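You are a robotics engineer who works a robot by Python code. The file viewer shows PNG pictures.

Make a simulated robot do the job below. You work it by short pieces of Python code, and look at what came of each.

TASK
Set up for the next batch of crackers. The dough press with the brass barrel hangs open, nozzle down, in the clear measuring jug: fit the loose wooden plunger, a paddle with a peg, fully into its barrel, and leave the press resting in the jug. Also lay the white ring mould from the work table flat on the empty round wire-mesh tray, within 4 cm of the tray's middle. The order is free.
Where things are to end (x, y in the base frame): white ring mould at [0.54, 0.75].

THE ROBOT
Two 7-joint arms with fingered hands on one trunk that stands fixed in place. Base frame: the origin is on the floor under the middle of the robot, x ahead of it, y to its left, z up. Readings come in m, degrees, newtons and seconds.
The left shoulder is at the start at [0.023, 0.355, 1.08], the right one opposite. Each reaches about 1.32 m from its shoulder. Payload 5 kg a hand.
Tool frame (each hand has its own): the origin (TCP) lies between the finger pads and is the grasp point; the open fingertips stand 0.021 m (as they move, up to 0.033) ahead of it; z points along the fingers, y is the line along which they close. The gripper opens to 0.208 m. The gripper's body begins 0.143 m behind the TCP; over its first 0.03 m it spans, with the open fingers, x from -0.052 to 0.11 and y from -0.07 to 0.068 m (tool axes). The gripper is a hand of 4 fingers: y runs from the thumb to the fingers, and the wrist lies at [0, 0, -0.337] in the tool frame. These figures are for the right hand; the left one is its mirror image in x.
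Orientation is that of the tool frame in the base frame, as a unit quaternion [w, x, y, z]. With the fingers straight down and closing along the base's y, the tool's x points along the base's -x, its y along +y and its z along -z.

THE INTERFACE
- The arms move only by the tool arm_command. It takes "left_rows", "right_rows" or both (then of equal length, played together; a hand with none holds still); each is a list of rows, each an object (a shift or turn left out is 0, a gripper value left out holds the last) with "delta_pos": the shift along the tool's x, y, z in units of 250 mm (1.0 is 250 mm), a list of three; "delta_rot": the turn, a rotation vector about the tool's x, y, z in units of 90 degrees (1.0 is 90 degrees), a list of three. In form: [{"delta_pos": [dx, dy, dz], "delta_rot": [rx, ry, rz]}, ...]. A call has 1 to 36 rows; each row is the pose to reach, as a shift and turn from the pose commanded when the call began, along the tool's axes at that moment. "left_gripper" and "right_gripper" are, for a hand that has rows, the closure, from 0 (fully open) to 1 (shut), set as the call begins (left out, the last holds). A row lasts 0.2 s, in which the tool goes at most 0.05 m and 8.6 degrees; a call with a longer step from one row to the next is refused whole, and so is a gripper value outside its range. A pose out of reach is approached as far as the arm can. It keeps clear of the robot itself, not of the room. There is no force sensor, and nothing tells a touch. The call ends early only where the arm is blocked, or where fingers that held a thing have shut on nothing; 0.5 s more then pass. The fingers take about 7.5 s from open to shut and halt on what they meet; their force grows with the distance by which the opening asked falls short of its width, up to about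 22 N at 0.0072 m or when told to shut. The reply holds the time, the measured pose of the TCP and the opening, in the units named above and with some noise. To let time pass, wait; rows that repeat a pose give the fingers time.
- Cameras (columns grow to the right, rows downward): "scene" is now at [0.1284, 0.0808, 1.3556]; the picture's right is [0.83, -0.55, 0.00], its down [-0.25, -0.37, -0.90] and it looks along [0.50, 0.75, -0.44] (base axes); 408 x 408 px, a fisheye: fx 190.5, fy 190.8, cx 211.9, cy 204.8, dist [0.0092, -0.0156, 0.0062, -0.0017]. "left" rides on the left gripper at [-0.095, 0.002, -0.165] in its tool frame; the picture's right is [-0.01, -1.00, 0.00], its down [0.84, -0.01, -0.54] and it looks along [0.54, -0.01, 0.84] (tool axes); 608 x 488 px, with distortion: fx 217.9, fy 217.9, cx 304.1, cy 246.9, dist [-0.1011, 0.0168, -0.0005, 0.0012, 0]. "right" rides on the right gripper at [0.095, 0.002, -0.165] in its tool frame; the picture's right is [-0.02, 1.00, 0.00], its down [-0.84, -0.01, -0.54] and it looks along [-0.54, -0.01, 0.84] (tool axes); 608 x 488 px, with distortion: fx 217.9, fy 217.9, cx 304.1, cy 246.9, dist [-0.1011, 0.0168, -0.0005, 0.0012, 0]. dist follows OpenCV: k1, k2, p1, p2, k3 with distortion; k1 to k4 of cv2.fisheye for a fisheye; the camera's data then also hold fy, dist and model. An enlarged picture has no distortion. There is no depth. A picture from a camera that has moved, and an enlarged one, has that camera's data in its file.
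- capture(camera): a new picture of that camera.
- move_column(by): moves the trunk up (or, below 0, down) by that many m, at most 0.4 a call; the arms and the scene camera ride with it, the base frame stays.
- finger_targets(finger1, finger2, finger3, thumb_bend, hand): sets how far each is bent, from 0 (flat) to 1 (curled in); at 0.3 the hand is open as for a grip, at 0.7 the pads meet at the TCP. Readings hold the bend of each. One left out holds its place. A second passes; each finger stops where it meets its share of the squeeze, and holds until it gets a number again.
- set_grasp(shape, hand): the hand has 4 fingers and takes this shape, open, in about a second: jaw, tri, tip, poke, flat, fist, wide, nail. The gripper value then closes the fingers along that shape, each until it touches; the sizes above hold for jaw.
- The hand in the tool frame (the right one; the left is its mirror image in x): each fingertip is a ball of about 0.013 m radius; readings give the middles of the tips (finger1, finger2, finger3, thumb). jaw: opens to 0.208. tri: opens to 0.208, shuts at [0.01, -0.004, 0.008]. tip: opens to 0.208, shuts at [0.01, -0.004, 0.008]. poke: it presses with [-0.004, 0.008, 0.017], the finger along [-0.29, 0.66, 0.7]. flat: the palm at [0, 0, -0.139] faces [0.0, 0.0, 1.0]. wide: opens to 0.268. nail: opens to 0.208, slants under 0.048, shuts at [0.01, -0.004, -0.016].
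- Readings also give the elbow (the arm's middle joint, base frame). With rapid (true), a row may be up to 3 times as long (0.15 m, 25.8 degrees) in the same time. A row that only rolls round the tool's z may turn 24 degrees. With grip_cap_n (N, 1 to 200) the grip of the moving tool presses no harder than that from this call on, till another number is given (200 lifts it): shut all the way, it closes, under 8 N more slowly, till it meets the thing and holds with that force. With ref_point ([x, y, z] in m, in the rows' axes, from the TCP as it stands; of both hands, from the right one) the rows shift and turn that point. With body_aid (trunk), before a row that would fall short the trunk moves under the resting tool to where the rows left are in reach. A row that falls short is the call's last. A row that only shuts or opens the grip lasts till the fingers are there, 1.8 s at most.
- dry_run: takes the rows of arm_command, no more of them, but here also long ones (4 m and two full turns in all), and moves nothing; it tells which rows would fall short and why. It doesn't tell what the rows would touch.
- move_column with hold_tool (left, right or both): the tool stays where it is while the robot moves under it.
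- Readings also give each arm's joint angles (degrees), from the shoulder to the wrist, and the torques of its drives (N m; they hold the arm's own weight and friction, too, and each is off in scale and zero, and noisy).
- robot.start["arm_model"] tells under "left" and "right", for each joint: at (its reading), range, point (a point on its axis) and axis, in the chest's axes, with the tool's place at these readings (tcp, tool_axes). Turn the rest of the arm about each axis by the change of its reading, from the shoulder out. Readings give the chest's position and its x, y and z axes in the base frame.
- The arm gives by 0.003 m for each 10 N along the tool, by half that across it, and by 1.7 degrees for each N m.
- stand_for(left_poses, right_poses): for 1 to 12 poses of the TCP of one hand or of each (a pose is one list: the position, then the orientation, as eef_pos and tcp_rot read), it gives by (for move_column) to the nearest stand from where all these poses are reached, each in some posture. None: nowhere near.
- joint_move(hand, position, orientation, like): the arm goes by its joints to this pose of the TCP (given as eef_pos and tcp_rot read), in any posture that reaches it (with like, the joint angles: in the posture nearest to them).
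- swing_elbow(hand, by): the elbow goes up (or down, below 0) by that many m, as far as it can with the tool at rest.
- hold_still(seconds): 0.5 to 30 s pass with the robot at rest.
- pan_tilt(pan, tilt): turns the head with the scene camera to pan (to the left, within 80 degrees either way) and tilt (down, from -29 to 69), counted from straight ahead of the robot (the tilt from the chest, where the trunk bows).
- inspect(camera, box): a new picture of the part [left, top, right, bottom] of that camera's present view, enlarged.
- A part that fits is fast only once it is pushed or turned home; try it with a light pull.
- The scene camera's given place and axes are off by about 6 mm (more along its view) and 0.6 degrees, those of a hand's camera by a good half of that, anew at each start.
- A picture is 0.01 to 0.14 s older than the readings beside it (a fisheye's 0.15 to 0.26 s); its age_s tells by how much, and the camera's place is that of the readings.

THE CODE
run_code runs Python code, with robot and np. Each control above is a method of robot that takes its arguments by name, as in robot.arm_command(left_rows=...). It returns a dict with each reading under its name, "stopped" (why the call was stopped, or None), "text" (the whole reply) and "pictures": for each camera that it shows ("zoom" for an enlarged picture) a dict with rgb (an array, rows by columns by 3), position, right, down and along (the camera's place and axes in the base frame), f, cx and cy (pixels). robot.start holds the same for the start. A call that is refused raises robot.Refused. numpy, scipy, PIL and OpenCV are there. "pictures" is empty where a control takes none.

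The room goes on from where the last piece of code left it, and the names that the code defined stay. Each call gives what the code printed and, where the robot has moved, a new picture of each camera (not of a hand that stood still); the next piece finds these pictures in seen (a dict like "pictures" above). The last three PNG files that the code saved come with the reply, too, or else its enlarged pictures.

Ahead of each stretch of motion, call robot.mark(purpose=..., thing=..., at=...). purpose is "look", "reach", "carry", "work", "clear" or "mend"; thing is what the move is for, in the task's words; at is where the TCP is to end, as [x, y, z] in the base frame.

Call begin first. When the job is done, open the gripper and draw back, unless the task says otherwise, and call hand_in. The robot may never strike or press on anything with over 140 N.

Request:
begin()

```text
The code runs in /workdir/runs/start0.
clock: 0.0
left_eef_pos: [0.4903, 0.7829, 1.1031]
left_tcp_rot: [0.001, -0.337, 0.942, -0.001]
left_width: 0.2079
left_shape: jaw
left_bend: [0.3, 0.3, 0.3, 0.3]
left_fingertips: [[-0.0298, 0.1173, 0.0076], [0.0287, 0.1174, 0.0089], [0.0293, -0.1174, 0.0078], [-0.0286, -0.1178, 0.0079]]
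left_joint angles: [7.7, 121.9, 3.1, 93.0, -57.4, 98.1, -46.4]
left_joint torques: [20.49, 45.71, 22.28, -9.37, 0.18, 0.16, 0.88]
left_elbow: [0.0264, 0.7884, 1.3523]
right_eef_pos: [0.5488, 0.1583, 1.1306]
right_tcp_rot: [-0.001, -0.336, 0.942, 0.0]
right_width: 0.2081
right_shape: jaw
right_bend: [0.3, 0.3, 0.3, 0.3]
right_fingertips: [[0.0289, 0.1155, 0.009], [-0.0293, 0.1156, 0.009], [-0.0293, -0.1159, 0.0086], [0.029, -0.1163, 0.0085]]
right_joint angles: [117.9, -4.1, -77.7, 73.4, -65.8, 106.4, 134.6]
right_joint torques: [50.09, 17.57, 17.4, -10.42, -0.1, 0.43, -0.18]
right_elbow: [0.4672, -0.2815, 1.3163]
trunk travel left (down, up): [-0.458, 0.163]
chest position: [0.002, 0.0, 1.0798]
chest axes: [[0.9999, 0.0, -0.0107], [0.0, 1.0, 0.0], [0.0107, 0.0, 0.9999]]
head pan, tilt: [56.4, 26.3]
at 0 s; pictures: scene, right, left
```

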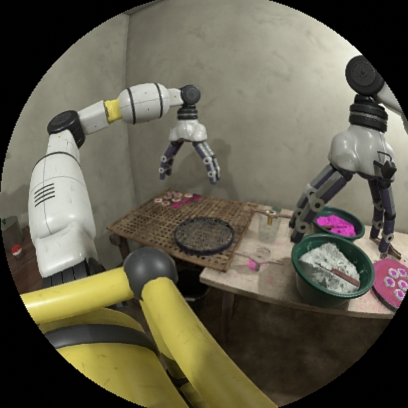

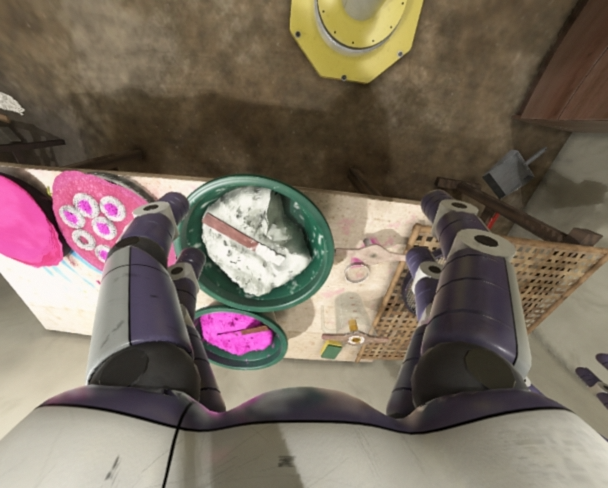

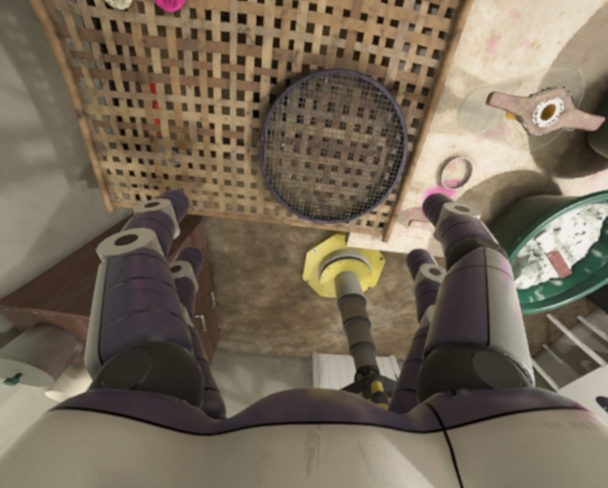

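```python
import numpy as np, cv2, json
from PIL import Image
print(robot.start.keys())
for k,v in robot.start['pictures'].items():
    print(k,{a:b for a,b in v.items() if a!='rgb'})
print(robot.start['arm_model'])
z1=robot.inspect(camera='scene',box=[225,190,305,280])
print({a:b for a,b in z1['pictures']['zoom'].items() if a!='rgb'}, z1['pictures']['zoom']['rgb'].shape)
z2=robot.inspect(camera='right',box=[310,215,420,305])
z3=robot.inspect(camera='left',box=[450,50,608,190])
```

```text
dict_keys(['stopped', 'text', 'clock', 'left_eef_pos', 'left_tcp_rot', 'left_width', 'left_shape', 'left_bend', 'left_fingertips', 'left_joint angles', 'left_joint torques', 'left_elbow', 'right_eef_pos', 'right_tcp_rot', 'right_width', 'right_shape', 'right_bend', 'right_fingertips', 'right_joint angles', 'right_joint torques', 'right_elbow', 'trunk travel left (down, up)', 'chest position', 'chest axes', 'head pan, tilt', 'pictures', 'arm_model'])
scene {'position': array([0.1284, 0.0808, 1.3556]), 'right': array([ 0.8334, -0.5527,  0.    ]), 'down': array([-0.2452, -0.3698, -0.8962]), 'along': array([ 0.4953,  0.7469, -0.4437]), 'f': 190.5, 'cx': 211.9, 'cy': 204.8, 'fy': 190.8, 'dist': array([ 0.0092, -0.0156,  0.0062, -0.0017]), 'model': 'fisheye', 'age_s': 0.179}
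right {'position': array([0.4719, 0.1003, 1.2946]), 'right': array([-0.6224,  0.7827,  0.    ]), 'down': array([0.6592, 0.5242, 0.5391]), 'along': array([ 0.4219,  0.3356, -0.8423]), 'f': 217.9, 'cx': 304.1, 'cy': 246.9, 'fy': 217.9, 'dist': array([-0.1011,  0.0168, -0.0005,  0.0012,  0.    ]), 'model': 'radial', 'age_s': 0.045}
left {'position': array([0.5632, 0.8449, 1.2683]), 'right': array([ 6.447e-01, -7.645e-01,  2.000e-04]), 'down': array([-0.644 , -0.5429,  0.5391]), 'along': array([-0.4121, -0.3476, -0.8423]), 'f': 217.9, 'cx': 304.1, 'cy': 246.9, 'fy': 217.9, 'dist': array([-0.1011,  0.0168, -0.0005,  0.0012,  0.    ]), 'model': 'radial', 'age_s': 0.026}
{'left': {'at': [7.72, 121.88, 3.13, 93.0, -57.43, 98.15, -46.42], 'range': [[-66.0, 170.0], [-23.0, 147.0], [-147.0, 147.0], [2.0, 144.0], [-164.0, 164.0], [-115.0, 115.0], [-172.0, 172.0]], 'point': [[0.02, 0.2686, 0.0], [0.02, 0.3553, 0.0], [0.0092, 0.4852, 0.08], [0.0204, 0.787, 0.2734], [0.168, 0.8074, 0.3161], [0.4833, 0.784, 0.3649], [0.4839, 0.7839, 0.3099]], 'axis': [[0.0, -1.0, 0.0], [0.9909, 0.0, 0.1344], [0.071, -0.8492, -0.5233], [0.1681, 0.5273, -0.8329], [-0.9856, 0.0733, -0.1525], [0.0742, 0.9972, -0.0001], [-0.0109, 0.0009, 0.9999]], 'slides': [False, False, False, False, False, False, False], 'tcp': [0.487, 0.7837, 0.0278], 'tool_axes': [[-0.7736, -0.6337, -0.0079], [-0.6336, 0.7736, -0.0076], [0.0109, -0.0009, -0.9999]]}, 'right': {'at': [117.94, -4.06, -77.65, 73.39, -65.77, 106.4, 134.64], 'range': [[-66.0, 170.0], [-23.0, 147.0], [-147.0, 147.0], [2.0, 144.0], [-164.0, 164.0], [-115.0, 115.0], [-172.0, 172.0]], 'point': [[0.02, -0.2686, 0.0], [0.02, -0.3553, 0.0], [0.1547, -0.3445, 0.0715], [0.4631, -0.283, 0.244], [0.5108, -0.1472, 0.3017], [0.542, 0.1579, 0.3924], [0.5425, 0.158, 0.3374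]], 'axis': [[0.0, -1.0, 0.0], [0.4686, 0.0, -0.8834], [0.8812, 0.0708, 0.4674], [-0.4444, -0.2133, 0.8701], [0.0973, 0.954, 0.2835], [-0.9945, 0.1046, -0.0106], [0.0107, 0.0001, -0.9999]], 'slides': [False, False, False, False, False, False, False], 'tcp': [0.5456, 0.158, 0.0552], 'tool_axes': [[-0.7732, -0.6341, -0.0083], [-0.6341, 0.7733, -0.0067], [0.0107, 0.0001, -0.9999]]}}
{'position': array([0.1284, 0.0808, 1.3556]), 'right': array([ 0.8334, -0.5527,  0.    ]), 'down': array([-0.2452, -0.3698, -0.8962]), 'along': array([ 0.4953,  0.7469, -0.4437]), 'f': 757.2, 'cx': -35.7, 'cy': 63.8, 'age_s': 0.179} (408, 408, 3)
at 0 s; pictures: 002_zoom.png, 003_zoom.png, 004_zoom.png
```

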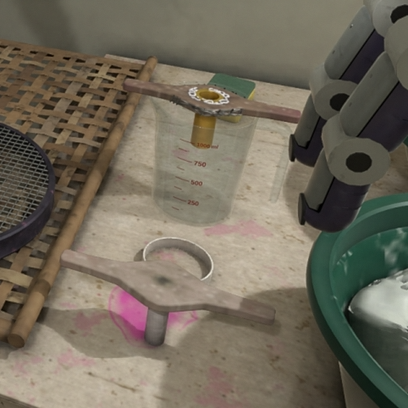

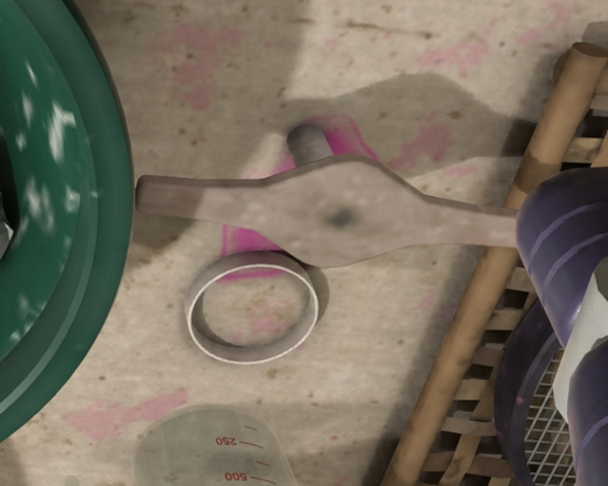

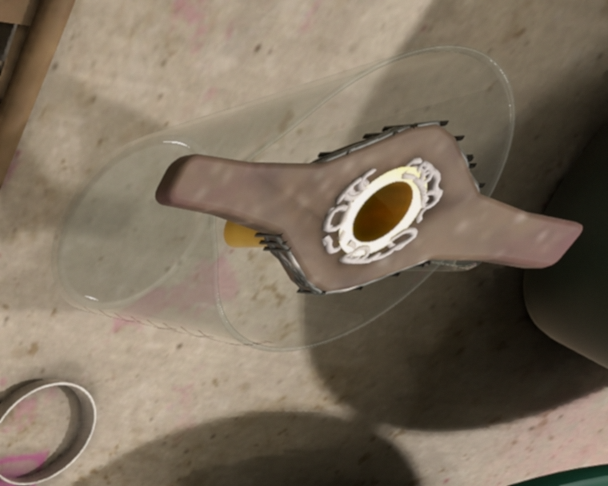

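```python
def ray(p,u,v):
    m=p.get('model')
    K=np.array([[p['f'],0,p['cx']],[0,p.get('fy',p['f']),p['cy']],[0,0,1]])
    pt=np.array([[[u,v]]],float)
    if m=='fisheye': x,y=cv2.fisheye.undistortPoints(pt,K,np.array(p['dist']))[0,0]
    elif m=='radial': x,y=cv2.undistortPointsIter(pt,K,np.array(p['dist']),None,None,(3,100,1e-9))[0,0]
    else: x,y=(u-p['cx'])/p['f'],(v-p['cy'])/p['f']
    d=x*np.array(p['right'])+y*np.array(p['down'])+np.array(p['along'])
    return np.array(p['position']),d/np.linalg.norm(d)
def proj(p,X):
    X=np.atleast_2d(X)-np.array(p['position'])
    c=np.stack([X@p['right'],X@p['down'],X@p['along']],1)
    K=np.array([[p['f'],0,p['cx']],[0,p.get('fy',p['f']),p['cy']],[0,0,1]])
    m=p.get('model')
    if m=='fisheye': return cv2.fisheye.projectPoints(c[None],np.zeros(3),np.zeros(3),K,np.array(p['dist']))[0][0]
    return cv2.projectPoints(c,np.zeros(3),np.zeros(3),K,np.array(p['dist']) if m=='radial' else None)[0][:,0]
def tri(*obs):
    A=np.zeros((3,3));b=np.zeros(3);R=[ray(*o) for o in obs]
    for o,d in R:
        M=np.eye(3)-np.outer(d,d);A+=M;b+=M@o
    X=np.linalg.solve(A,b)
    return X.round(4),[round(float(np.linalg.norm(np.cross(X-o,d))),4) for o,d in R]
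def onz(p,u,v,z):
    o,d=ray(p,u,v);return (o+d*(z-o[2])/d[2]).round(4)
def zoom(c,b): return robot.inspect(camera=c,box=b)['pictures']['zoom']
Z1,Z2,Z3=[z['pictures']['zoom'] for z in (z1,z2,z3)]
Zr_press=zoom('right',[305,295,407,377])
Zl_ring=zoom('left',[385,145,505,241])
Zs_pl=zoom('scene',[226,225,294,293])
```

```text
at 0 s; pictures: 005_zoom.png, 006_zoom.png, 007_zoom.png
```

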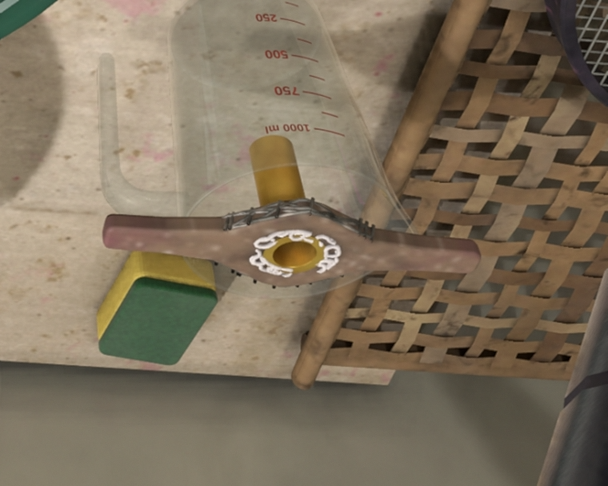

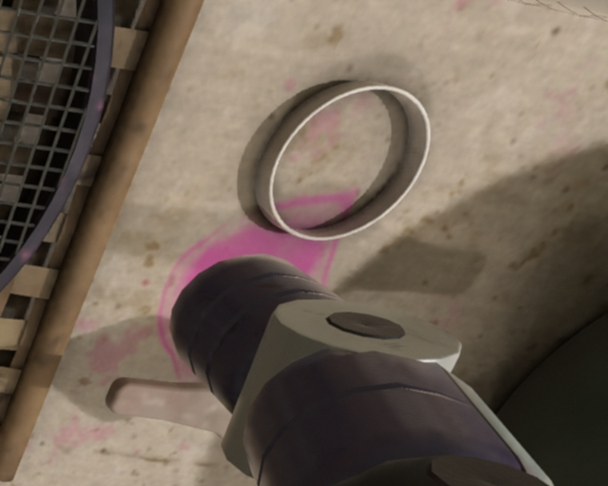

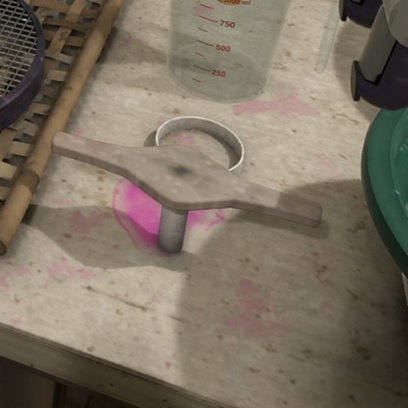

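```python
print('barrel mouth',tri((Z1,209,95),(Z3,382,211),(Zr_press,295,254)))
print('ring top centre',tri((Z1,178,260),(Z2,252.5,314),(Zl_ring,350,162),(Zs_pl,199,148)))
print('plunger centre',tri((Z2,342,217),(Zs_pl,180,170)))
print('plunger right end',tri((Z2,138,196),(Zs_pl,321,212)))
print('plunger left end',tri((Zl_ring,113,400),(Zs_pl,55,138)))
print('press left end',tri((Z1,126,84),(Z3,173,181),(Zr_press,480,260)))
print('press right end',tri((Z3,570,248),(Zr_press,105,238)))
print('peg foot',tri((Z2,306,140),(Zs_pl,171,246)))
Zs_pr=zoom('scene',[240,190,308,258])
Zl_tray=zoom('left',[230,60,440,228])
Zs_tray=zoom('scene',[160,190,250,280])
```

```text
barrel mouth (array([0.8156, 0.5764, 0.9183]), [0.0068, 0.0016, 0.0064])
ring top centre (array([0.7049, 0.5033, 0.7736]), [0.0044, 0.0063, 0.0042, 0.0054])
plunger centre (array([0.6145, 0.4537, 0.8247]), [0.0039, 0.0039])
plunger right end (array([0.6684, 0.3632, 0.8259]), [0.0035, 0.0035])
plunger left end (array([0.5493, 0.5285, 0.8404]), [0.0031, 0.0031])
press left end (array([0.7601, 0.6593, 0.9148]), [0.0058, 0.0017, 0.0053])
press right end (array([0.8725, 0.4857, 0.9141]), [0.0013, 0.0013])
peg foot (array([0.6146, 0.453 , 0.7463]), [0.0016, 0.0016])
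at 0 s; pictures: 008_zoom.png, 009_zoom.png, 010_zoom.png
```

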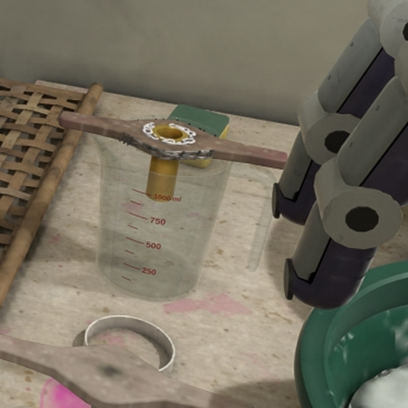

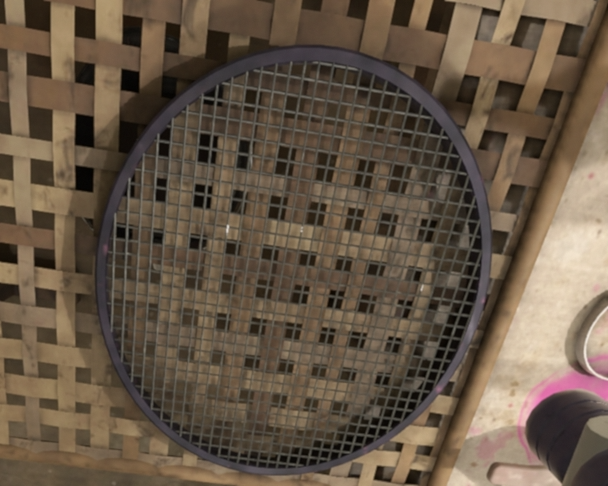

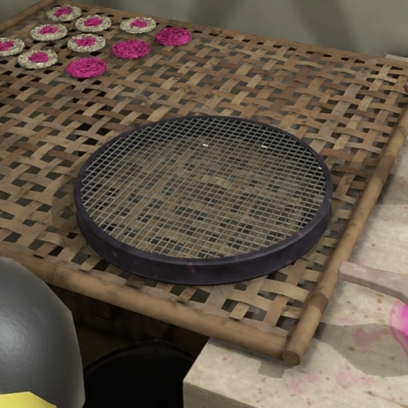

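```python
def zoomat(cam,pic,X,mag=6,n=1):
    u,v=proj(pic,X)[0]
    H,W=pic['rgb'].shape[:2]
    w,h=W/mag,H/mag
    l=min(max(0,u-w/2),W-w);t=min(max(0,v-h/2),H-h)
    b=[int(round(l)),int(round(t)),int(round(l+w)),int(round(t+h))]
    zs=[zoom(cam,b) for _ in range(n)]
    z=dict(zs[0]); z['rgb']=np.mean([q['rgb'] for q in zs],0).round().astype(np.uint8)
    return z
def crop(p,box,s,name=None,grid=10,pts=None,lines=None):
    l,t,r,b=box
    im=cv2.resize(np.ascontiguousarray(p['rgb'][t:b,l:r]),None,fx=s,fy=s,interpolation=cv2.INTER_CUBIC)
    f=lambda u,v:(int(round((u-l+.5)*s-.5)),int(round((v-t+.5)*s-.5)))
    if grid:
        for u in range((l//grid+1)*grid,r,grid):
            x=f(u,0)[0];cv2.line(im,(x,0),(x,6),(255,255,0),1);cv2.putText(im,str(u),(x-10,17),0,.35,(255,255,0),1)
        for v in range((t//grid+1)*grid,b,grid):
            y=f(0,v)[1];cv2.line(im,(0,y),(6,y),(255,255,0),1);cv2.putText(im,str(v),(8,y+4),0,.35,(255,255,0),1)
    if pts is not None:
        for u,v in pts: cv2.circle(im,f(u,v),1,(0,255,0),-1)
    if lines is not None:
        for L in lines: cv2.polylines(im,[np.array([f(u,v) for u,v in L],np.int32)],False,(0,255,255),1,cv2.LINE_AA)
    if name: Image.fromarray(im).save(name)
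    return im
S=robot.start['pictures']
R_pl=zoomat('right',S['right'],[0.6145,0.4537,0.81],n=3)
S_pl=zoomat('scene',S['scene'],[0.6145,0.4537,0.80],n=3)
for p in (R_pl,S_pl,Zr_press,Z3,Zs_pr): print(p['f'],p['cx'],p['cy'],p['position'],p['along'])
print(proj(R_pl,[0.6146,0.453,0.746]),proj(S_pl,[0.6146,0.453,0.746]))
u,v=proj(R_pl,[0.6146,0.453,0.79])[0].astype(int);crop(R_pl,[u-100,v-80,u+100,v+120],4,'a.png',20)
u,v=proj(S_pl,[0.6146,0.453,0.79])[0].astype(int);crop(S_pl,[u-80,v-80,u+80,v+70],5,'b.png',20)
crop(Zr_press,[215,120,385,305],5,'c.png',20)
```

```text
1259.4 -109.2 203.3 [0.4719 0.1003 1.2946] [ 0.4219  0.3356 -0.8423]
943.9 -61.8 -116.0 [0.1284 0.0808 1.3556] [ 0.4953  0.7469 -0.4437]
1179.4 6.5 -261.9 [0.4719 0.1003 1.2946] [ 0.4219  0.3356 -0.8423]
623.6 -424.2 657.7 [0.5632 0.8449 1.2683] [-0.4121 -0.3476 -0.8423]
974.1 -145.1 92.5 [0.1284 0.0808 1.3556] [ 0.4953  0.7469 -0.4437]
[[258.87890099 170.28039425]] [[176.7599034  230.16983245]]
at 0 s; pictures: a.png, b.png, c.png
```

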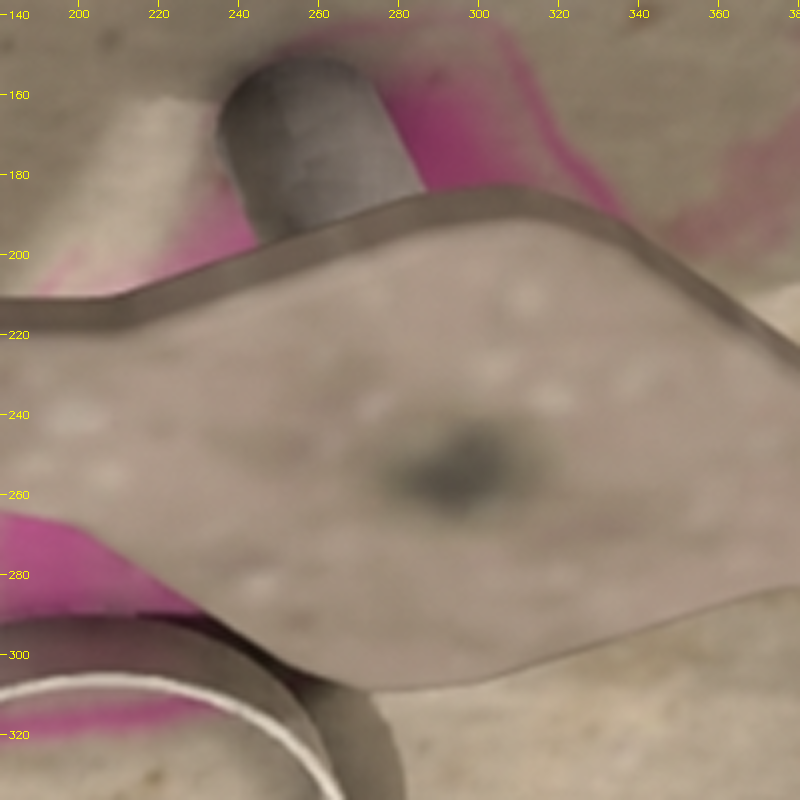

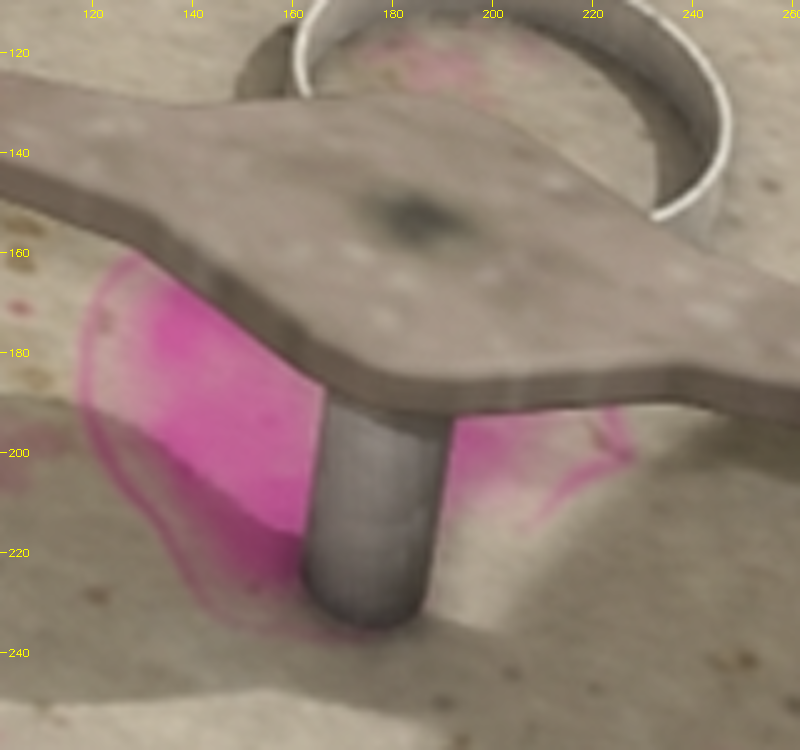

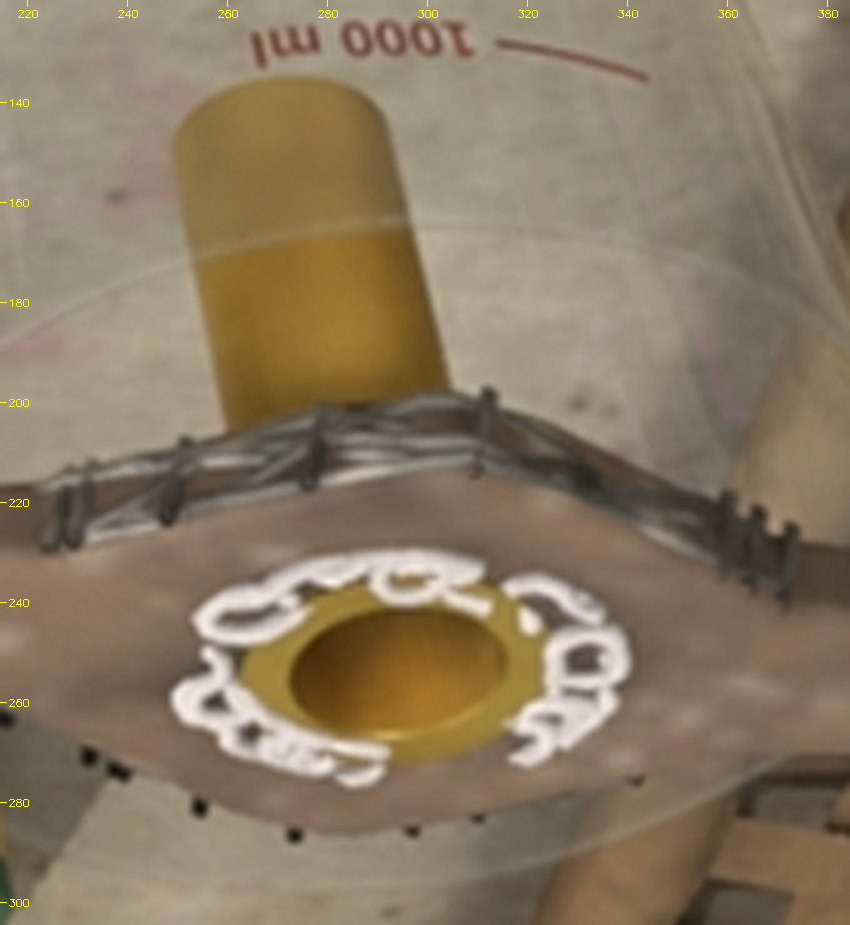

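```python
def ortho(p,c,size,res=0.0005,ang=0):
    w,h=int(size[0]/res),int(size[1]/res)
    a=np.radians(ang);ex=np.array([np.cos(a),np.sin(a),0]);ey=np.array([np.sin(a),-np.cos(a),0])
    uu,vv=np.meshgrid((np.arange(w)-w//2)*res,(np.arange(h)-h//2)*res)
    X=np.array(c)+uu.reshape(-1,1)*ex+vv.reshape(-1,1)*ey
    if p.get('model') is None:
        Y=X-p['position'];d=Y@p['along']
        q=np.stack([p['f']*(Y@p['right'])/d+p['cx'],p['f']*(Y@p['down'])/d+p['cy']],1)
    else: q=proj(p,X)
    q=q.reshape(h,w,2).astype(np.float32)
    return cv2.remap(np.ascontiguousarray(p['rgb']),q[...,0],q[...,1],cv2.INTER_CUBIC)
def gridim(im,res,step=0.01):
    im=im.copy();h,w=im.shape[:2];s=step/res
    for i in range(-60,61):
        for j in range(-60,61):
            x,y=int(round(w//2+i*s)),int(round(h//2+j*s))
            if 0<=x<w and 0<=y<h: cv2.circle(im,(x,y),2 if (i%5==0 and j%5==0) else 1,(255,0,0) if (i==0 or j==0) else (0,255,255),-1)
    return im
R_pl2=zoomat('right',S['right'],[0.6145,0.4537,0.81],mag=5,n=2)
S_pl2=zoomat('scene',S['scene'],[0.6145,0.4537,0.81],mag=5,n=2)
ims=[gridim(ortho(p,[0.6145,0.4537,0.8247],(0.25,0.1),0.00025,-55),0.00025) for p in (R_pl2,S_pl2)]
Image.fromarray(np.vstack(ims)).save('a.png')
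R_pr=zoomat('right',S['right'],[0.8156,0.5764,0.9183],mag=6,n=3)
S_pr=zoomat('scene',S['scene'],[0.8156,0.5764,0.9183],mag=6,n=3)
L_pr=zoomat('left',S['left'],[0.8156,0.5764,0.9183],mag=4.5,n=3)
ims=[gridim(ortho(p,[0.8156,0.5764,0.9183],(0.25,0.09),0.00025,-57),0.00025) for p in (R_pr,S_pr,L_pr)]
Image.fromarray(np.vstack(ims)).save('b.png')
```

```text
at 0 s; pictures: a.png, b.png
```

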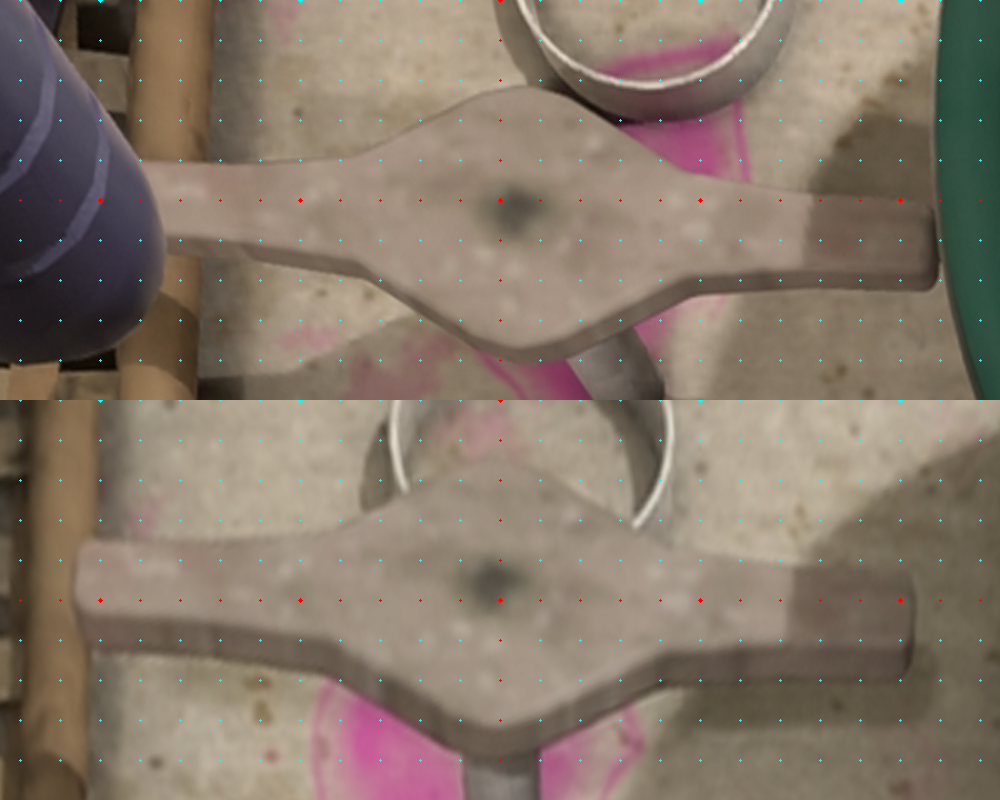

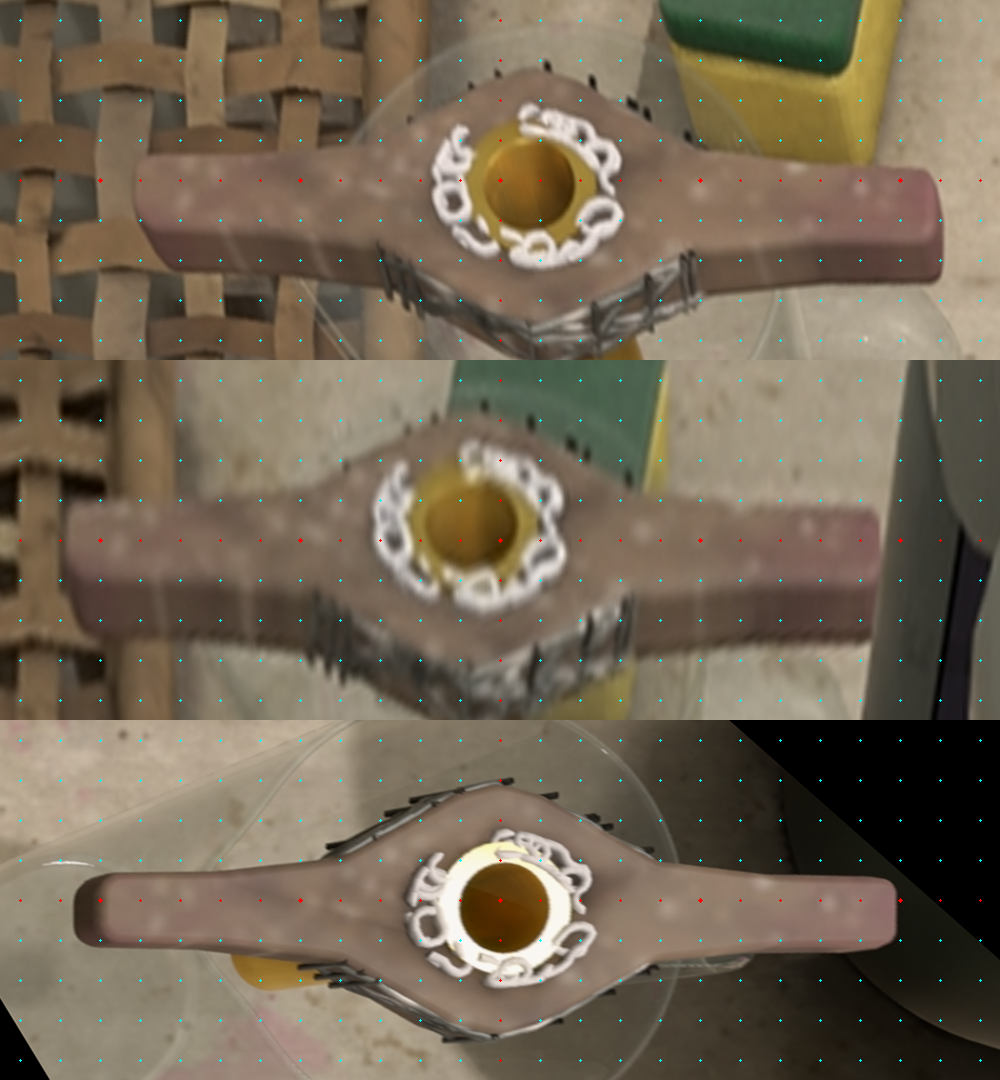

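```python
from scipy.spatial.transform import Rotation as Rot
from scipy.optimize import least_squares
import time
def pin(p,X):
    Y=X-p['position'];d=Y@p['along']
    return np.stack([p['f']*(Y@p['right'])/d+p['cx'],p['f']*(Y@p['down'])/d+p['cy']],1),d
RES=0.0007;X0,X1,Y0,Y1=0.25,1.10,0.05,1.05
gx,gy=np.meshgrid(np.arange(X0,X1,RES),np.arange(Y1,Y0,-RES))
def mosaic(tiles,z=0.755):
    X=np.stack([gx.ravel(),gy.ravel(),np.full(gx.size,z)],1)
    out=np.zeros(gx.shape+(3,),np.uint8);best=np.zeros(gx.shape)
    for p in tiles:
        q,d=pin(p,X);H,W=p['rgb'].shape[:2]
        m=np.minimum.reduce([q[:,0],W-1-q[:,0],q[:,1],H-1-q[:,1]]);m[d<0.02]=-1
        m=m.reshape(gx.shape);q=q.reshape(gx.shape+(2,)).astype(np.float32)
        im=cv2.remap(np.ascontiguousarray(p['rgb']),q[...,0],q[...,1],cv2.INTER_LINEAR)
        k=m>best;out[k]=im[k];best[k]=m[k]
    return out,best>3
def tiles(cam,box,mag):
    H,W=S[cam]['rgb'].shape[:2];w,h=int(W/mag),int(H/mag);l,t,r,b=box
    nx=max(1,int(np.ceil((r-l-w)/(w*.9)))+1);ny=max(1,int(np.ceil((b-t-h)/(h*.9)))+1)
    return [zoom(cam,[int(x),int(y),int(x)+w,int(y)+h]) for x in np.linspace(l,r-w,nx) for y in np.linspace(t,b-h,ny)]
t0=time.time()
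T={'scene':tiles('scene',[120,180,340,310],5),'right':tiles('right',[180,175,430,380],4),'left':tiles('left',[200,0,608,270],3.5)}
print({k:len(v) for k,v in T.items()},time.time()-t0)
M={k:mosaic(v) for k,v in T.items()}
for k,n in zip(M,'abc'): Image.fromarray(M[k][0]).save(n+'.png')
print(time.time()-t0)
```

```text
{'scene': 6, 'right': 4, 'left': 9} 14.02298879623413
17.060680866241455
at 0 s; pictures: a.png, b.png, c.png
```

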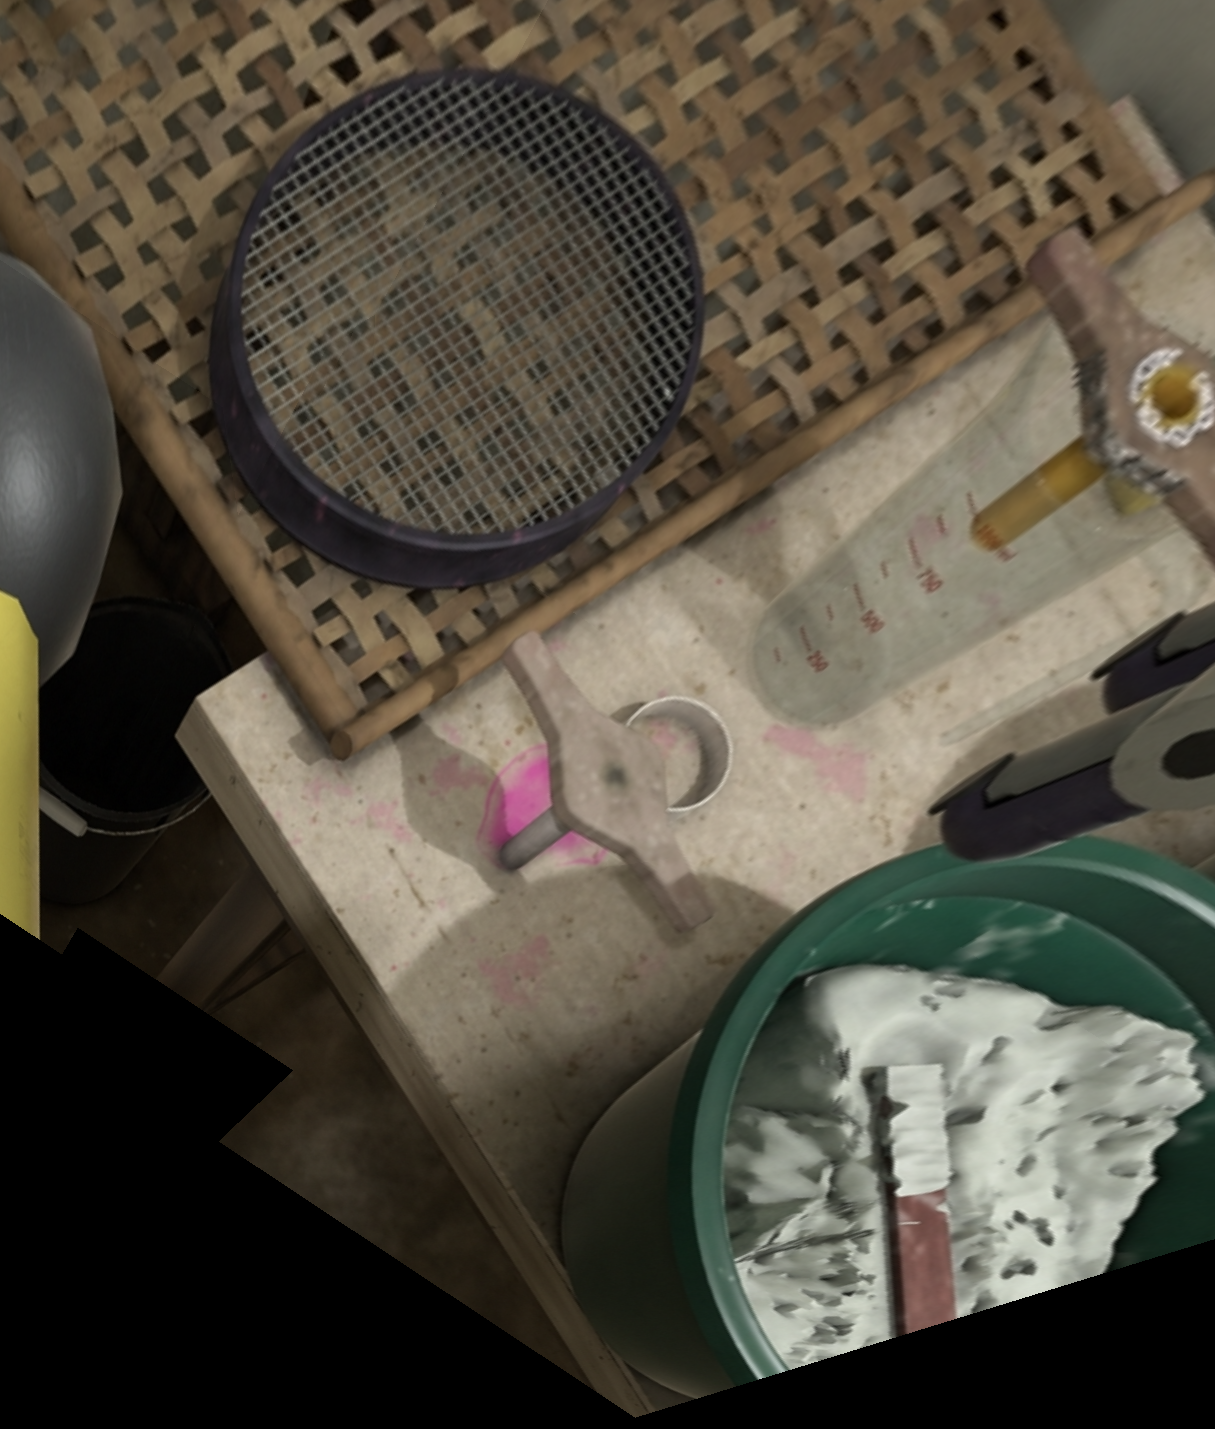

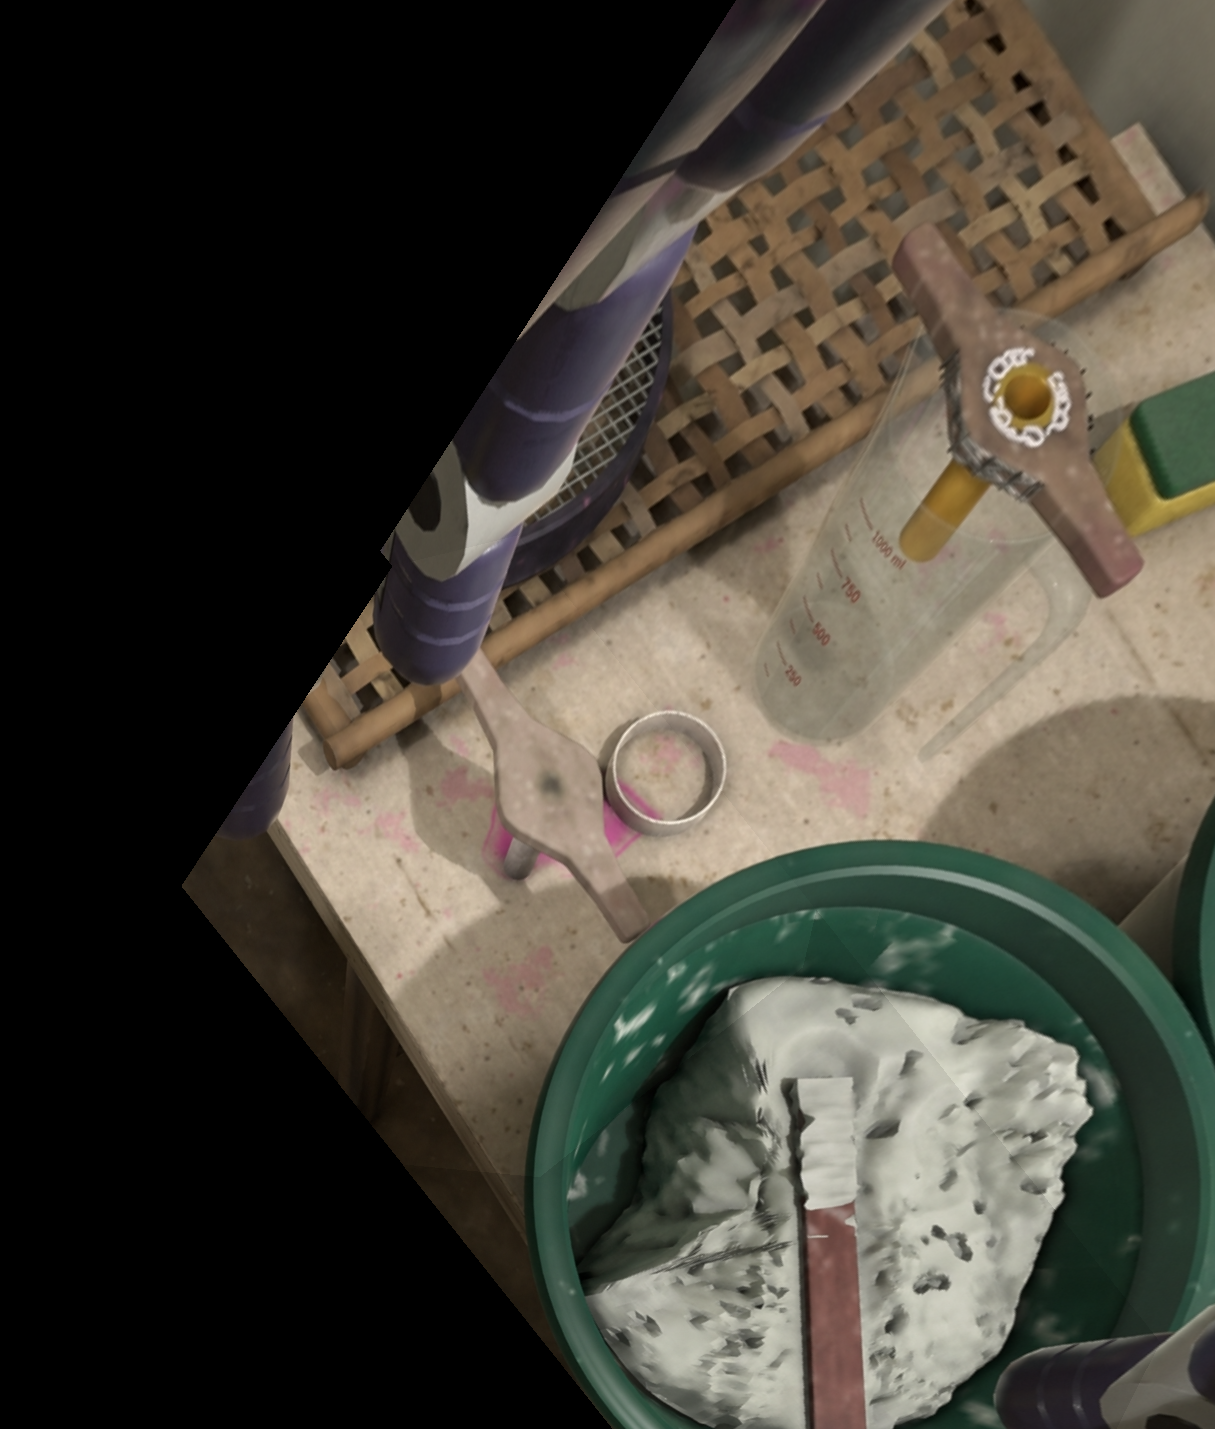

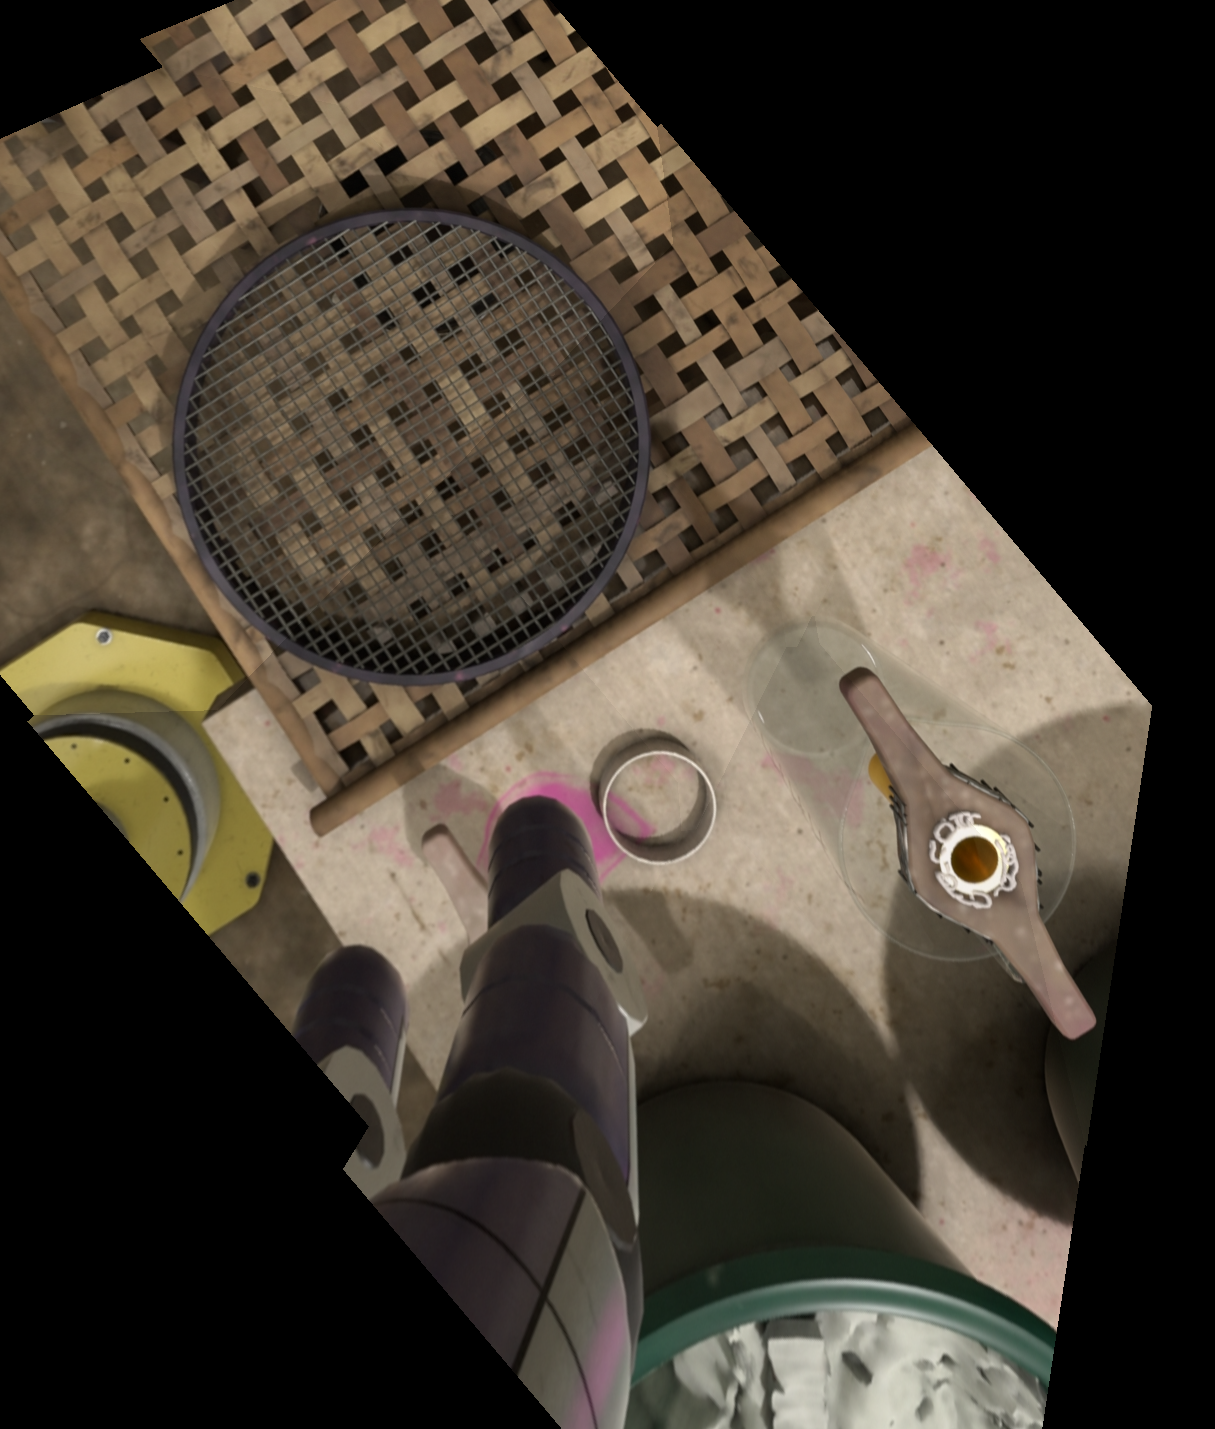

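```python
from scipy.sparse import lil_matrix
ZM=0.755
def camR(p):
    U,_,Vt=np.linalg.svd(np.stack([p['right'],p['down'],p['along']],1));return U@Vt
V={}
def addview(name,cam,tl,mos=None):
    V[name]=dict(cam=cam,pos=np.array(tl[0]['position']),R=camR(tl[0]),raw=np.stack([tl[0]['right'],tl[0]['down'],tl[0]['along']],1),tiles=tl,mos=mos if mos is not None else mosaic(tl))
    g=np.log(V[name]['mos'][0].astype(np.float32)[...,1]+8)
    V[name]['hp']=cv2.GaussianBlur(g,(0,0),1.3)-cv2.GaussianBlur(g,(0,0),6)
    V[name]['ok']=cv2.erode(V[name]['mos'][1].astype(np.uint8),np.ones((61,61)))>0
for k in T: addview(k+'0',k,T[k],M[k])
def m2n(name,u,v):
    X=np.array([X0+u*RES,Y1-v*RES,ZM]);c=(X-V[name]['pos'])@V[name]['raw'];return c[:2]/c[2]
def p2n(p,u,v): return np.array([(u-p['cx'])/p['f'],(v-p['cy'])/p['f']])
def match(a,b,u,v,r=18,s=30,thr=0.75):
    A,B=V[a]['hp'],V[b]['hp'];H,W=A.shape
    if min(u,v)<r+s or u>W-r-s-1 or v>H-r-s-1 or not V[b]['ok'][v,u]: return None
    c=cv2.matchTemplate(B[v-r-s:v+r+s+1,u-r-s:u+r+s+1],A[v-r:v+r+1,u-r:u+r+1],cv2.TM_CCOEFF_NORMED)
    j,i=np.unravel_index(c.argmax(),c.shape)
    if c[j,i]<thr or min(i,j)<4 or max(i,j)>2*s-4: return None
    c2=c.copy();c2[j-3:j+4,i-3:i+4]=-1
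    if c2.max()>c[j,i]-0.12: return None
    di=.5*(c[j,i-1]-c[j,i+1])/(c[j,i-1]-2*c[j,i]+c[j,i+1]);dj=.5*(c[j-1,i]-c[j+1,i])/(c[j-1,i]-2*c[j,i]+c[j+1,i])
    return u+i-s+di,v+j-s+dj
tablemask=np.zeros(gx.shape,np.uint8)
cv2.fillPoly(tablemask,[np.array([(290,850),(360,850),(1000,450),(1214,320),(1214,1200),(600,1250)])],1)
def tracks_from(a,others):
    out=[]
    hp=np.clip(V[a]['hp'],-.06,.06)
    pts=cv2.goodFeaturesToTrack(hp,500,0.005,22,mask=(tablemask*V[a]['ok']).astype(np.uint8),blockSize=9)[:,0].astype(int)
    for u,v in pts:
        t={a:m2n(a,u,v)}
        for b in others:
            m=match(a,b,u,v)
            if m: t[b]=m2n(b,*m)
        if len(t)>1: out.append(t)
    return out
TR=tracks_from('right0',['left0','scene0'])+[t for t in tracks_from('left0',['scene0','right0']) if 'right0' not in t]
print(len(TR),sum(len(t)==3 for t in TR))
def o2n(name,c,ang,res,du,dv):
    a=np.radians(ang);X=np.array(c)+du*res*np.array([np.cos(a),np.sin(a),0])+dv*res*np.array([np.sin(a),-np.cos(a),0])
    q=(X-V[name]['pos'])@V[name]['raw'];return q[:2]/q[2]
c=[0.8156,0.5764,0.9183]
FREE={'bore':{'right0':o2n('right0',c,-57,.00025,29,4),'scene0':o2n('scene0',c,-57,.00025,-29,-17),'left0':o2n('left0',c,-57,.00025,4.5,8)}}
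SIG={'scene':(0.004,0.4),'left':(0.002,0.22),'right':(0.002,0.22)}
CAMS=['scene','left','right']
def poses(x):
    P={}
    for i,n in enumerate(V):
        v=V[n];k=CAMS.index(v['cam']);m=x[6*k:6*k+6];e=x[19+6*i:25+6*i]
        P[n]=(v['pos']+v['R']@(m[:3]+e[:3]),v['R']@Rot.from_rotvec(m[3:]+e[3:]).as_matrix())
    return P
def tripts(P,trs,z=None):
    N=len(trs);A=np.zeros((N,3,3));b=np.zeros((N,3));ob={}
    for n in P:
        idx=[i for i,t in enumerate(trs) if n in t]
        if not idx: continue
        q=np.array([trs[i][n] for i in idx]);ob[n]=(idx,q)
        d=np.c_[q,np.ones(len(q))]@P[n][1].T;d/=np.linalg.norm(d,axis=1)[:,None]
        w=(d[:,2]/(P[n][0][2]-0.76))**2
        Mx=(np.eye(3)-d[:,:,None]*d[:,None,:])*w[:,None,None];A[idx]+=Mx;b[idx]+=Mx@P[n][0]
    if z is not None: A[:,2,2]+=1e5;b[:,2]+=1e5*z
    X=np.linalg.solve(A,b[...,None])[...,0];res=[]
    for n,(idx,q) in ob.items():
        cc=(X[idx]-P[n][0])@P[n][1];res.append(((cc[:,:2]/cc[:,2:]-q)*cc[:,2:]/np.linalg.norm(cc,axis=1)[:,None]).ravel())
    return X,np.concatenate(res)
def BA():
    global XB,PB,COV
    sg=np.concatenate([[SIG[k][0]]*3+[np.radians(SIG[k][1])]*3 for k in CAMS]+[[0.05]]+[[0.0003]*3+[np.radians(0.05)]*3]*len(V))
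    def f(x):
        P=poses(x);r=tripts(P,TR,0.755+x[18])[1]/0.0005
        r=np.sign(r)*np.sqrt(4*np.log1p(r*r/4))
        r2=tripts(P,list(FREE.values()))[1]/0.0005
        return np.r_[r,r2,x/sg]
    def f0(x):
        P=poses(x);return np.r_[tripts(P,TR,0.755+x[18])[1]/0.002,x/sg]
    x=least_squares(f0,np.zeros(len(sg)),x_scale=sg,loss='soft_l1').x
    s=least_squares(f,x,x_scale=sg);XB=s.x;PB=poses(XB);COV=np.linalg.inv(s.jac.T@s.jac)
    for k in range(3): print(CAMS[k],(XB[6*k:6*k+3]*1e3).round(1),np.degrees(XB[6*k+3:6*k+6]).round(2))
    print('table z',round(0.755+XB[18],4),'+-',np.sqrt(COV[18,18]).round(4),'median res',np.median(abs(tripts(PB,TR,0.755+XB[18])[1])))
    X,r=tripts(PB,list(FREE.values()))
    for k,x_ in zip(FREE,X): print(k,x_.round(4))
    print((r*1e3).round(2))
BA()
def fix(p,cam,name=None):
    q=dict(p)
    if name: pos,R=PB[name]
    else:
        k=CAMS.index(cam);m=XB[6*k:6*k+6];R0=camR(p);pos=p['position']+R0@m[:3];R=R0@Rot.from_rotvec(m[3:]).as_matrix()
    q.update(position=pos,right=R[:,0],down=R[:,1],along=R[:,2]);return q
fs=lambda p:fix(p,'scene','scene0');fr=lambda p:fix(p,'right','right0');fl=lambda p:fix(p,'left','left0')
print('ring top centre',tri((fr(Z2),252.5,314),(fl(Zl_ring),350,162),(fs(Zs_pl),199,148)))
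print('plunger centre',tri((fr(R_pl),295,254.5),(fs(S_pl),184.5,152.7)))
print('plunger left end',tri((fl(Zl_ring),113,400),(fs(Zs_pl),55,138)))
print('peg foot',onz(fr(R_pl),255,168,0.755+XB[18]),onz(fs(S_pl),174,227,0.755+XB[18]))
```

```text
125 27
scene [4.1 6.1 7.4] [0.07 0.49 0.01]
left [-0.5  0.  -1.3] [ 0.04 -0.02  0.19]
right [ 0.1 -1.  -1.9] [-0.02  0.14 -0.3 ]
table z 0.7621 +- 0.0025 median res 7.849623557471834e-05
bore [0.816  0.5725 0.9179]
[-0.08  0.19 -0.    0.16  0.03  0.01]
ring top centre (array([0.7065, 0.4982, 0.7728]), [0.0013, 0.0018, 0.0018])
plunger centre (array([0.6076, 0.4397, 0.8383]), [0.0007, 0.0007])
plunger left end (array([0.5525, 0.5227, 0.8369]), [0.0009, 0.0009])
peg foot [0.6077 0.4403 0.7621] [0.6072 0.439  0.7621]
at 0 s; pictures: none, as the robot has not moved
```

```python
ZT=0.755+XB[18]
ims=[gridim(ortho(p,[0.6076,0.4397,0.8383],(0.25,0.09),0.00025,-57),0.00025) for p in (fr(R_pl2),fs(S_pl2),fl(Zl_ring))]
Image.fromarray(np.vstack(ims)).save('a.png')
ims=[gridim(ortho(p,[0.7065,0.4982,0.777],(0.1,0.1),0.00025,0),0.00025) for p in (fr(Z2),fs(Zs_pl),fl(Zl_ring))]
Image.fromarray(np.hstack(ims)).save('b.png')
ims=[gridim(ortho(p,[0.54,0.75,0.81],(0.36,0.36),0.0006,0),0.0006,0.02) for p in (fs(Zs_tray),fl(Zl_tray))]
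Image.fromarray(np.hstack(ims)).save('c.png')
```

```text
at 0 s; pictures: a.png, b.png, c.png
```

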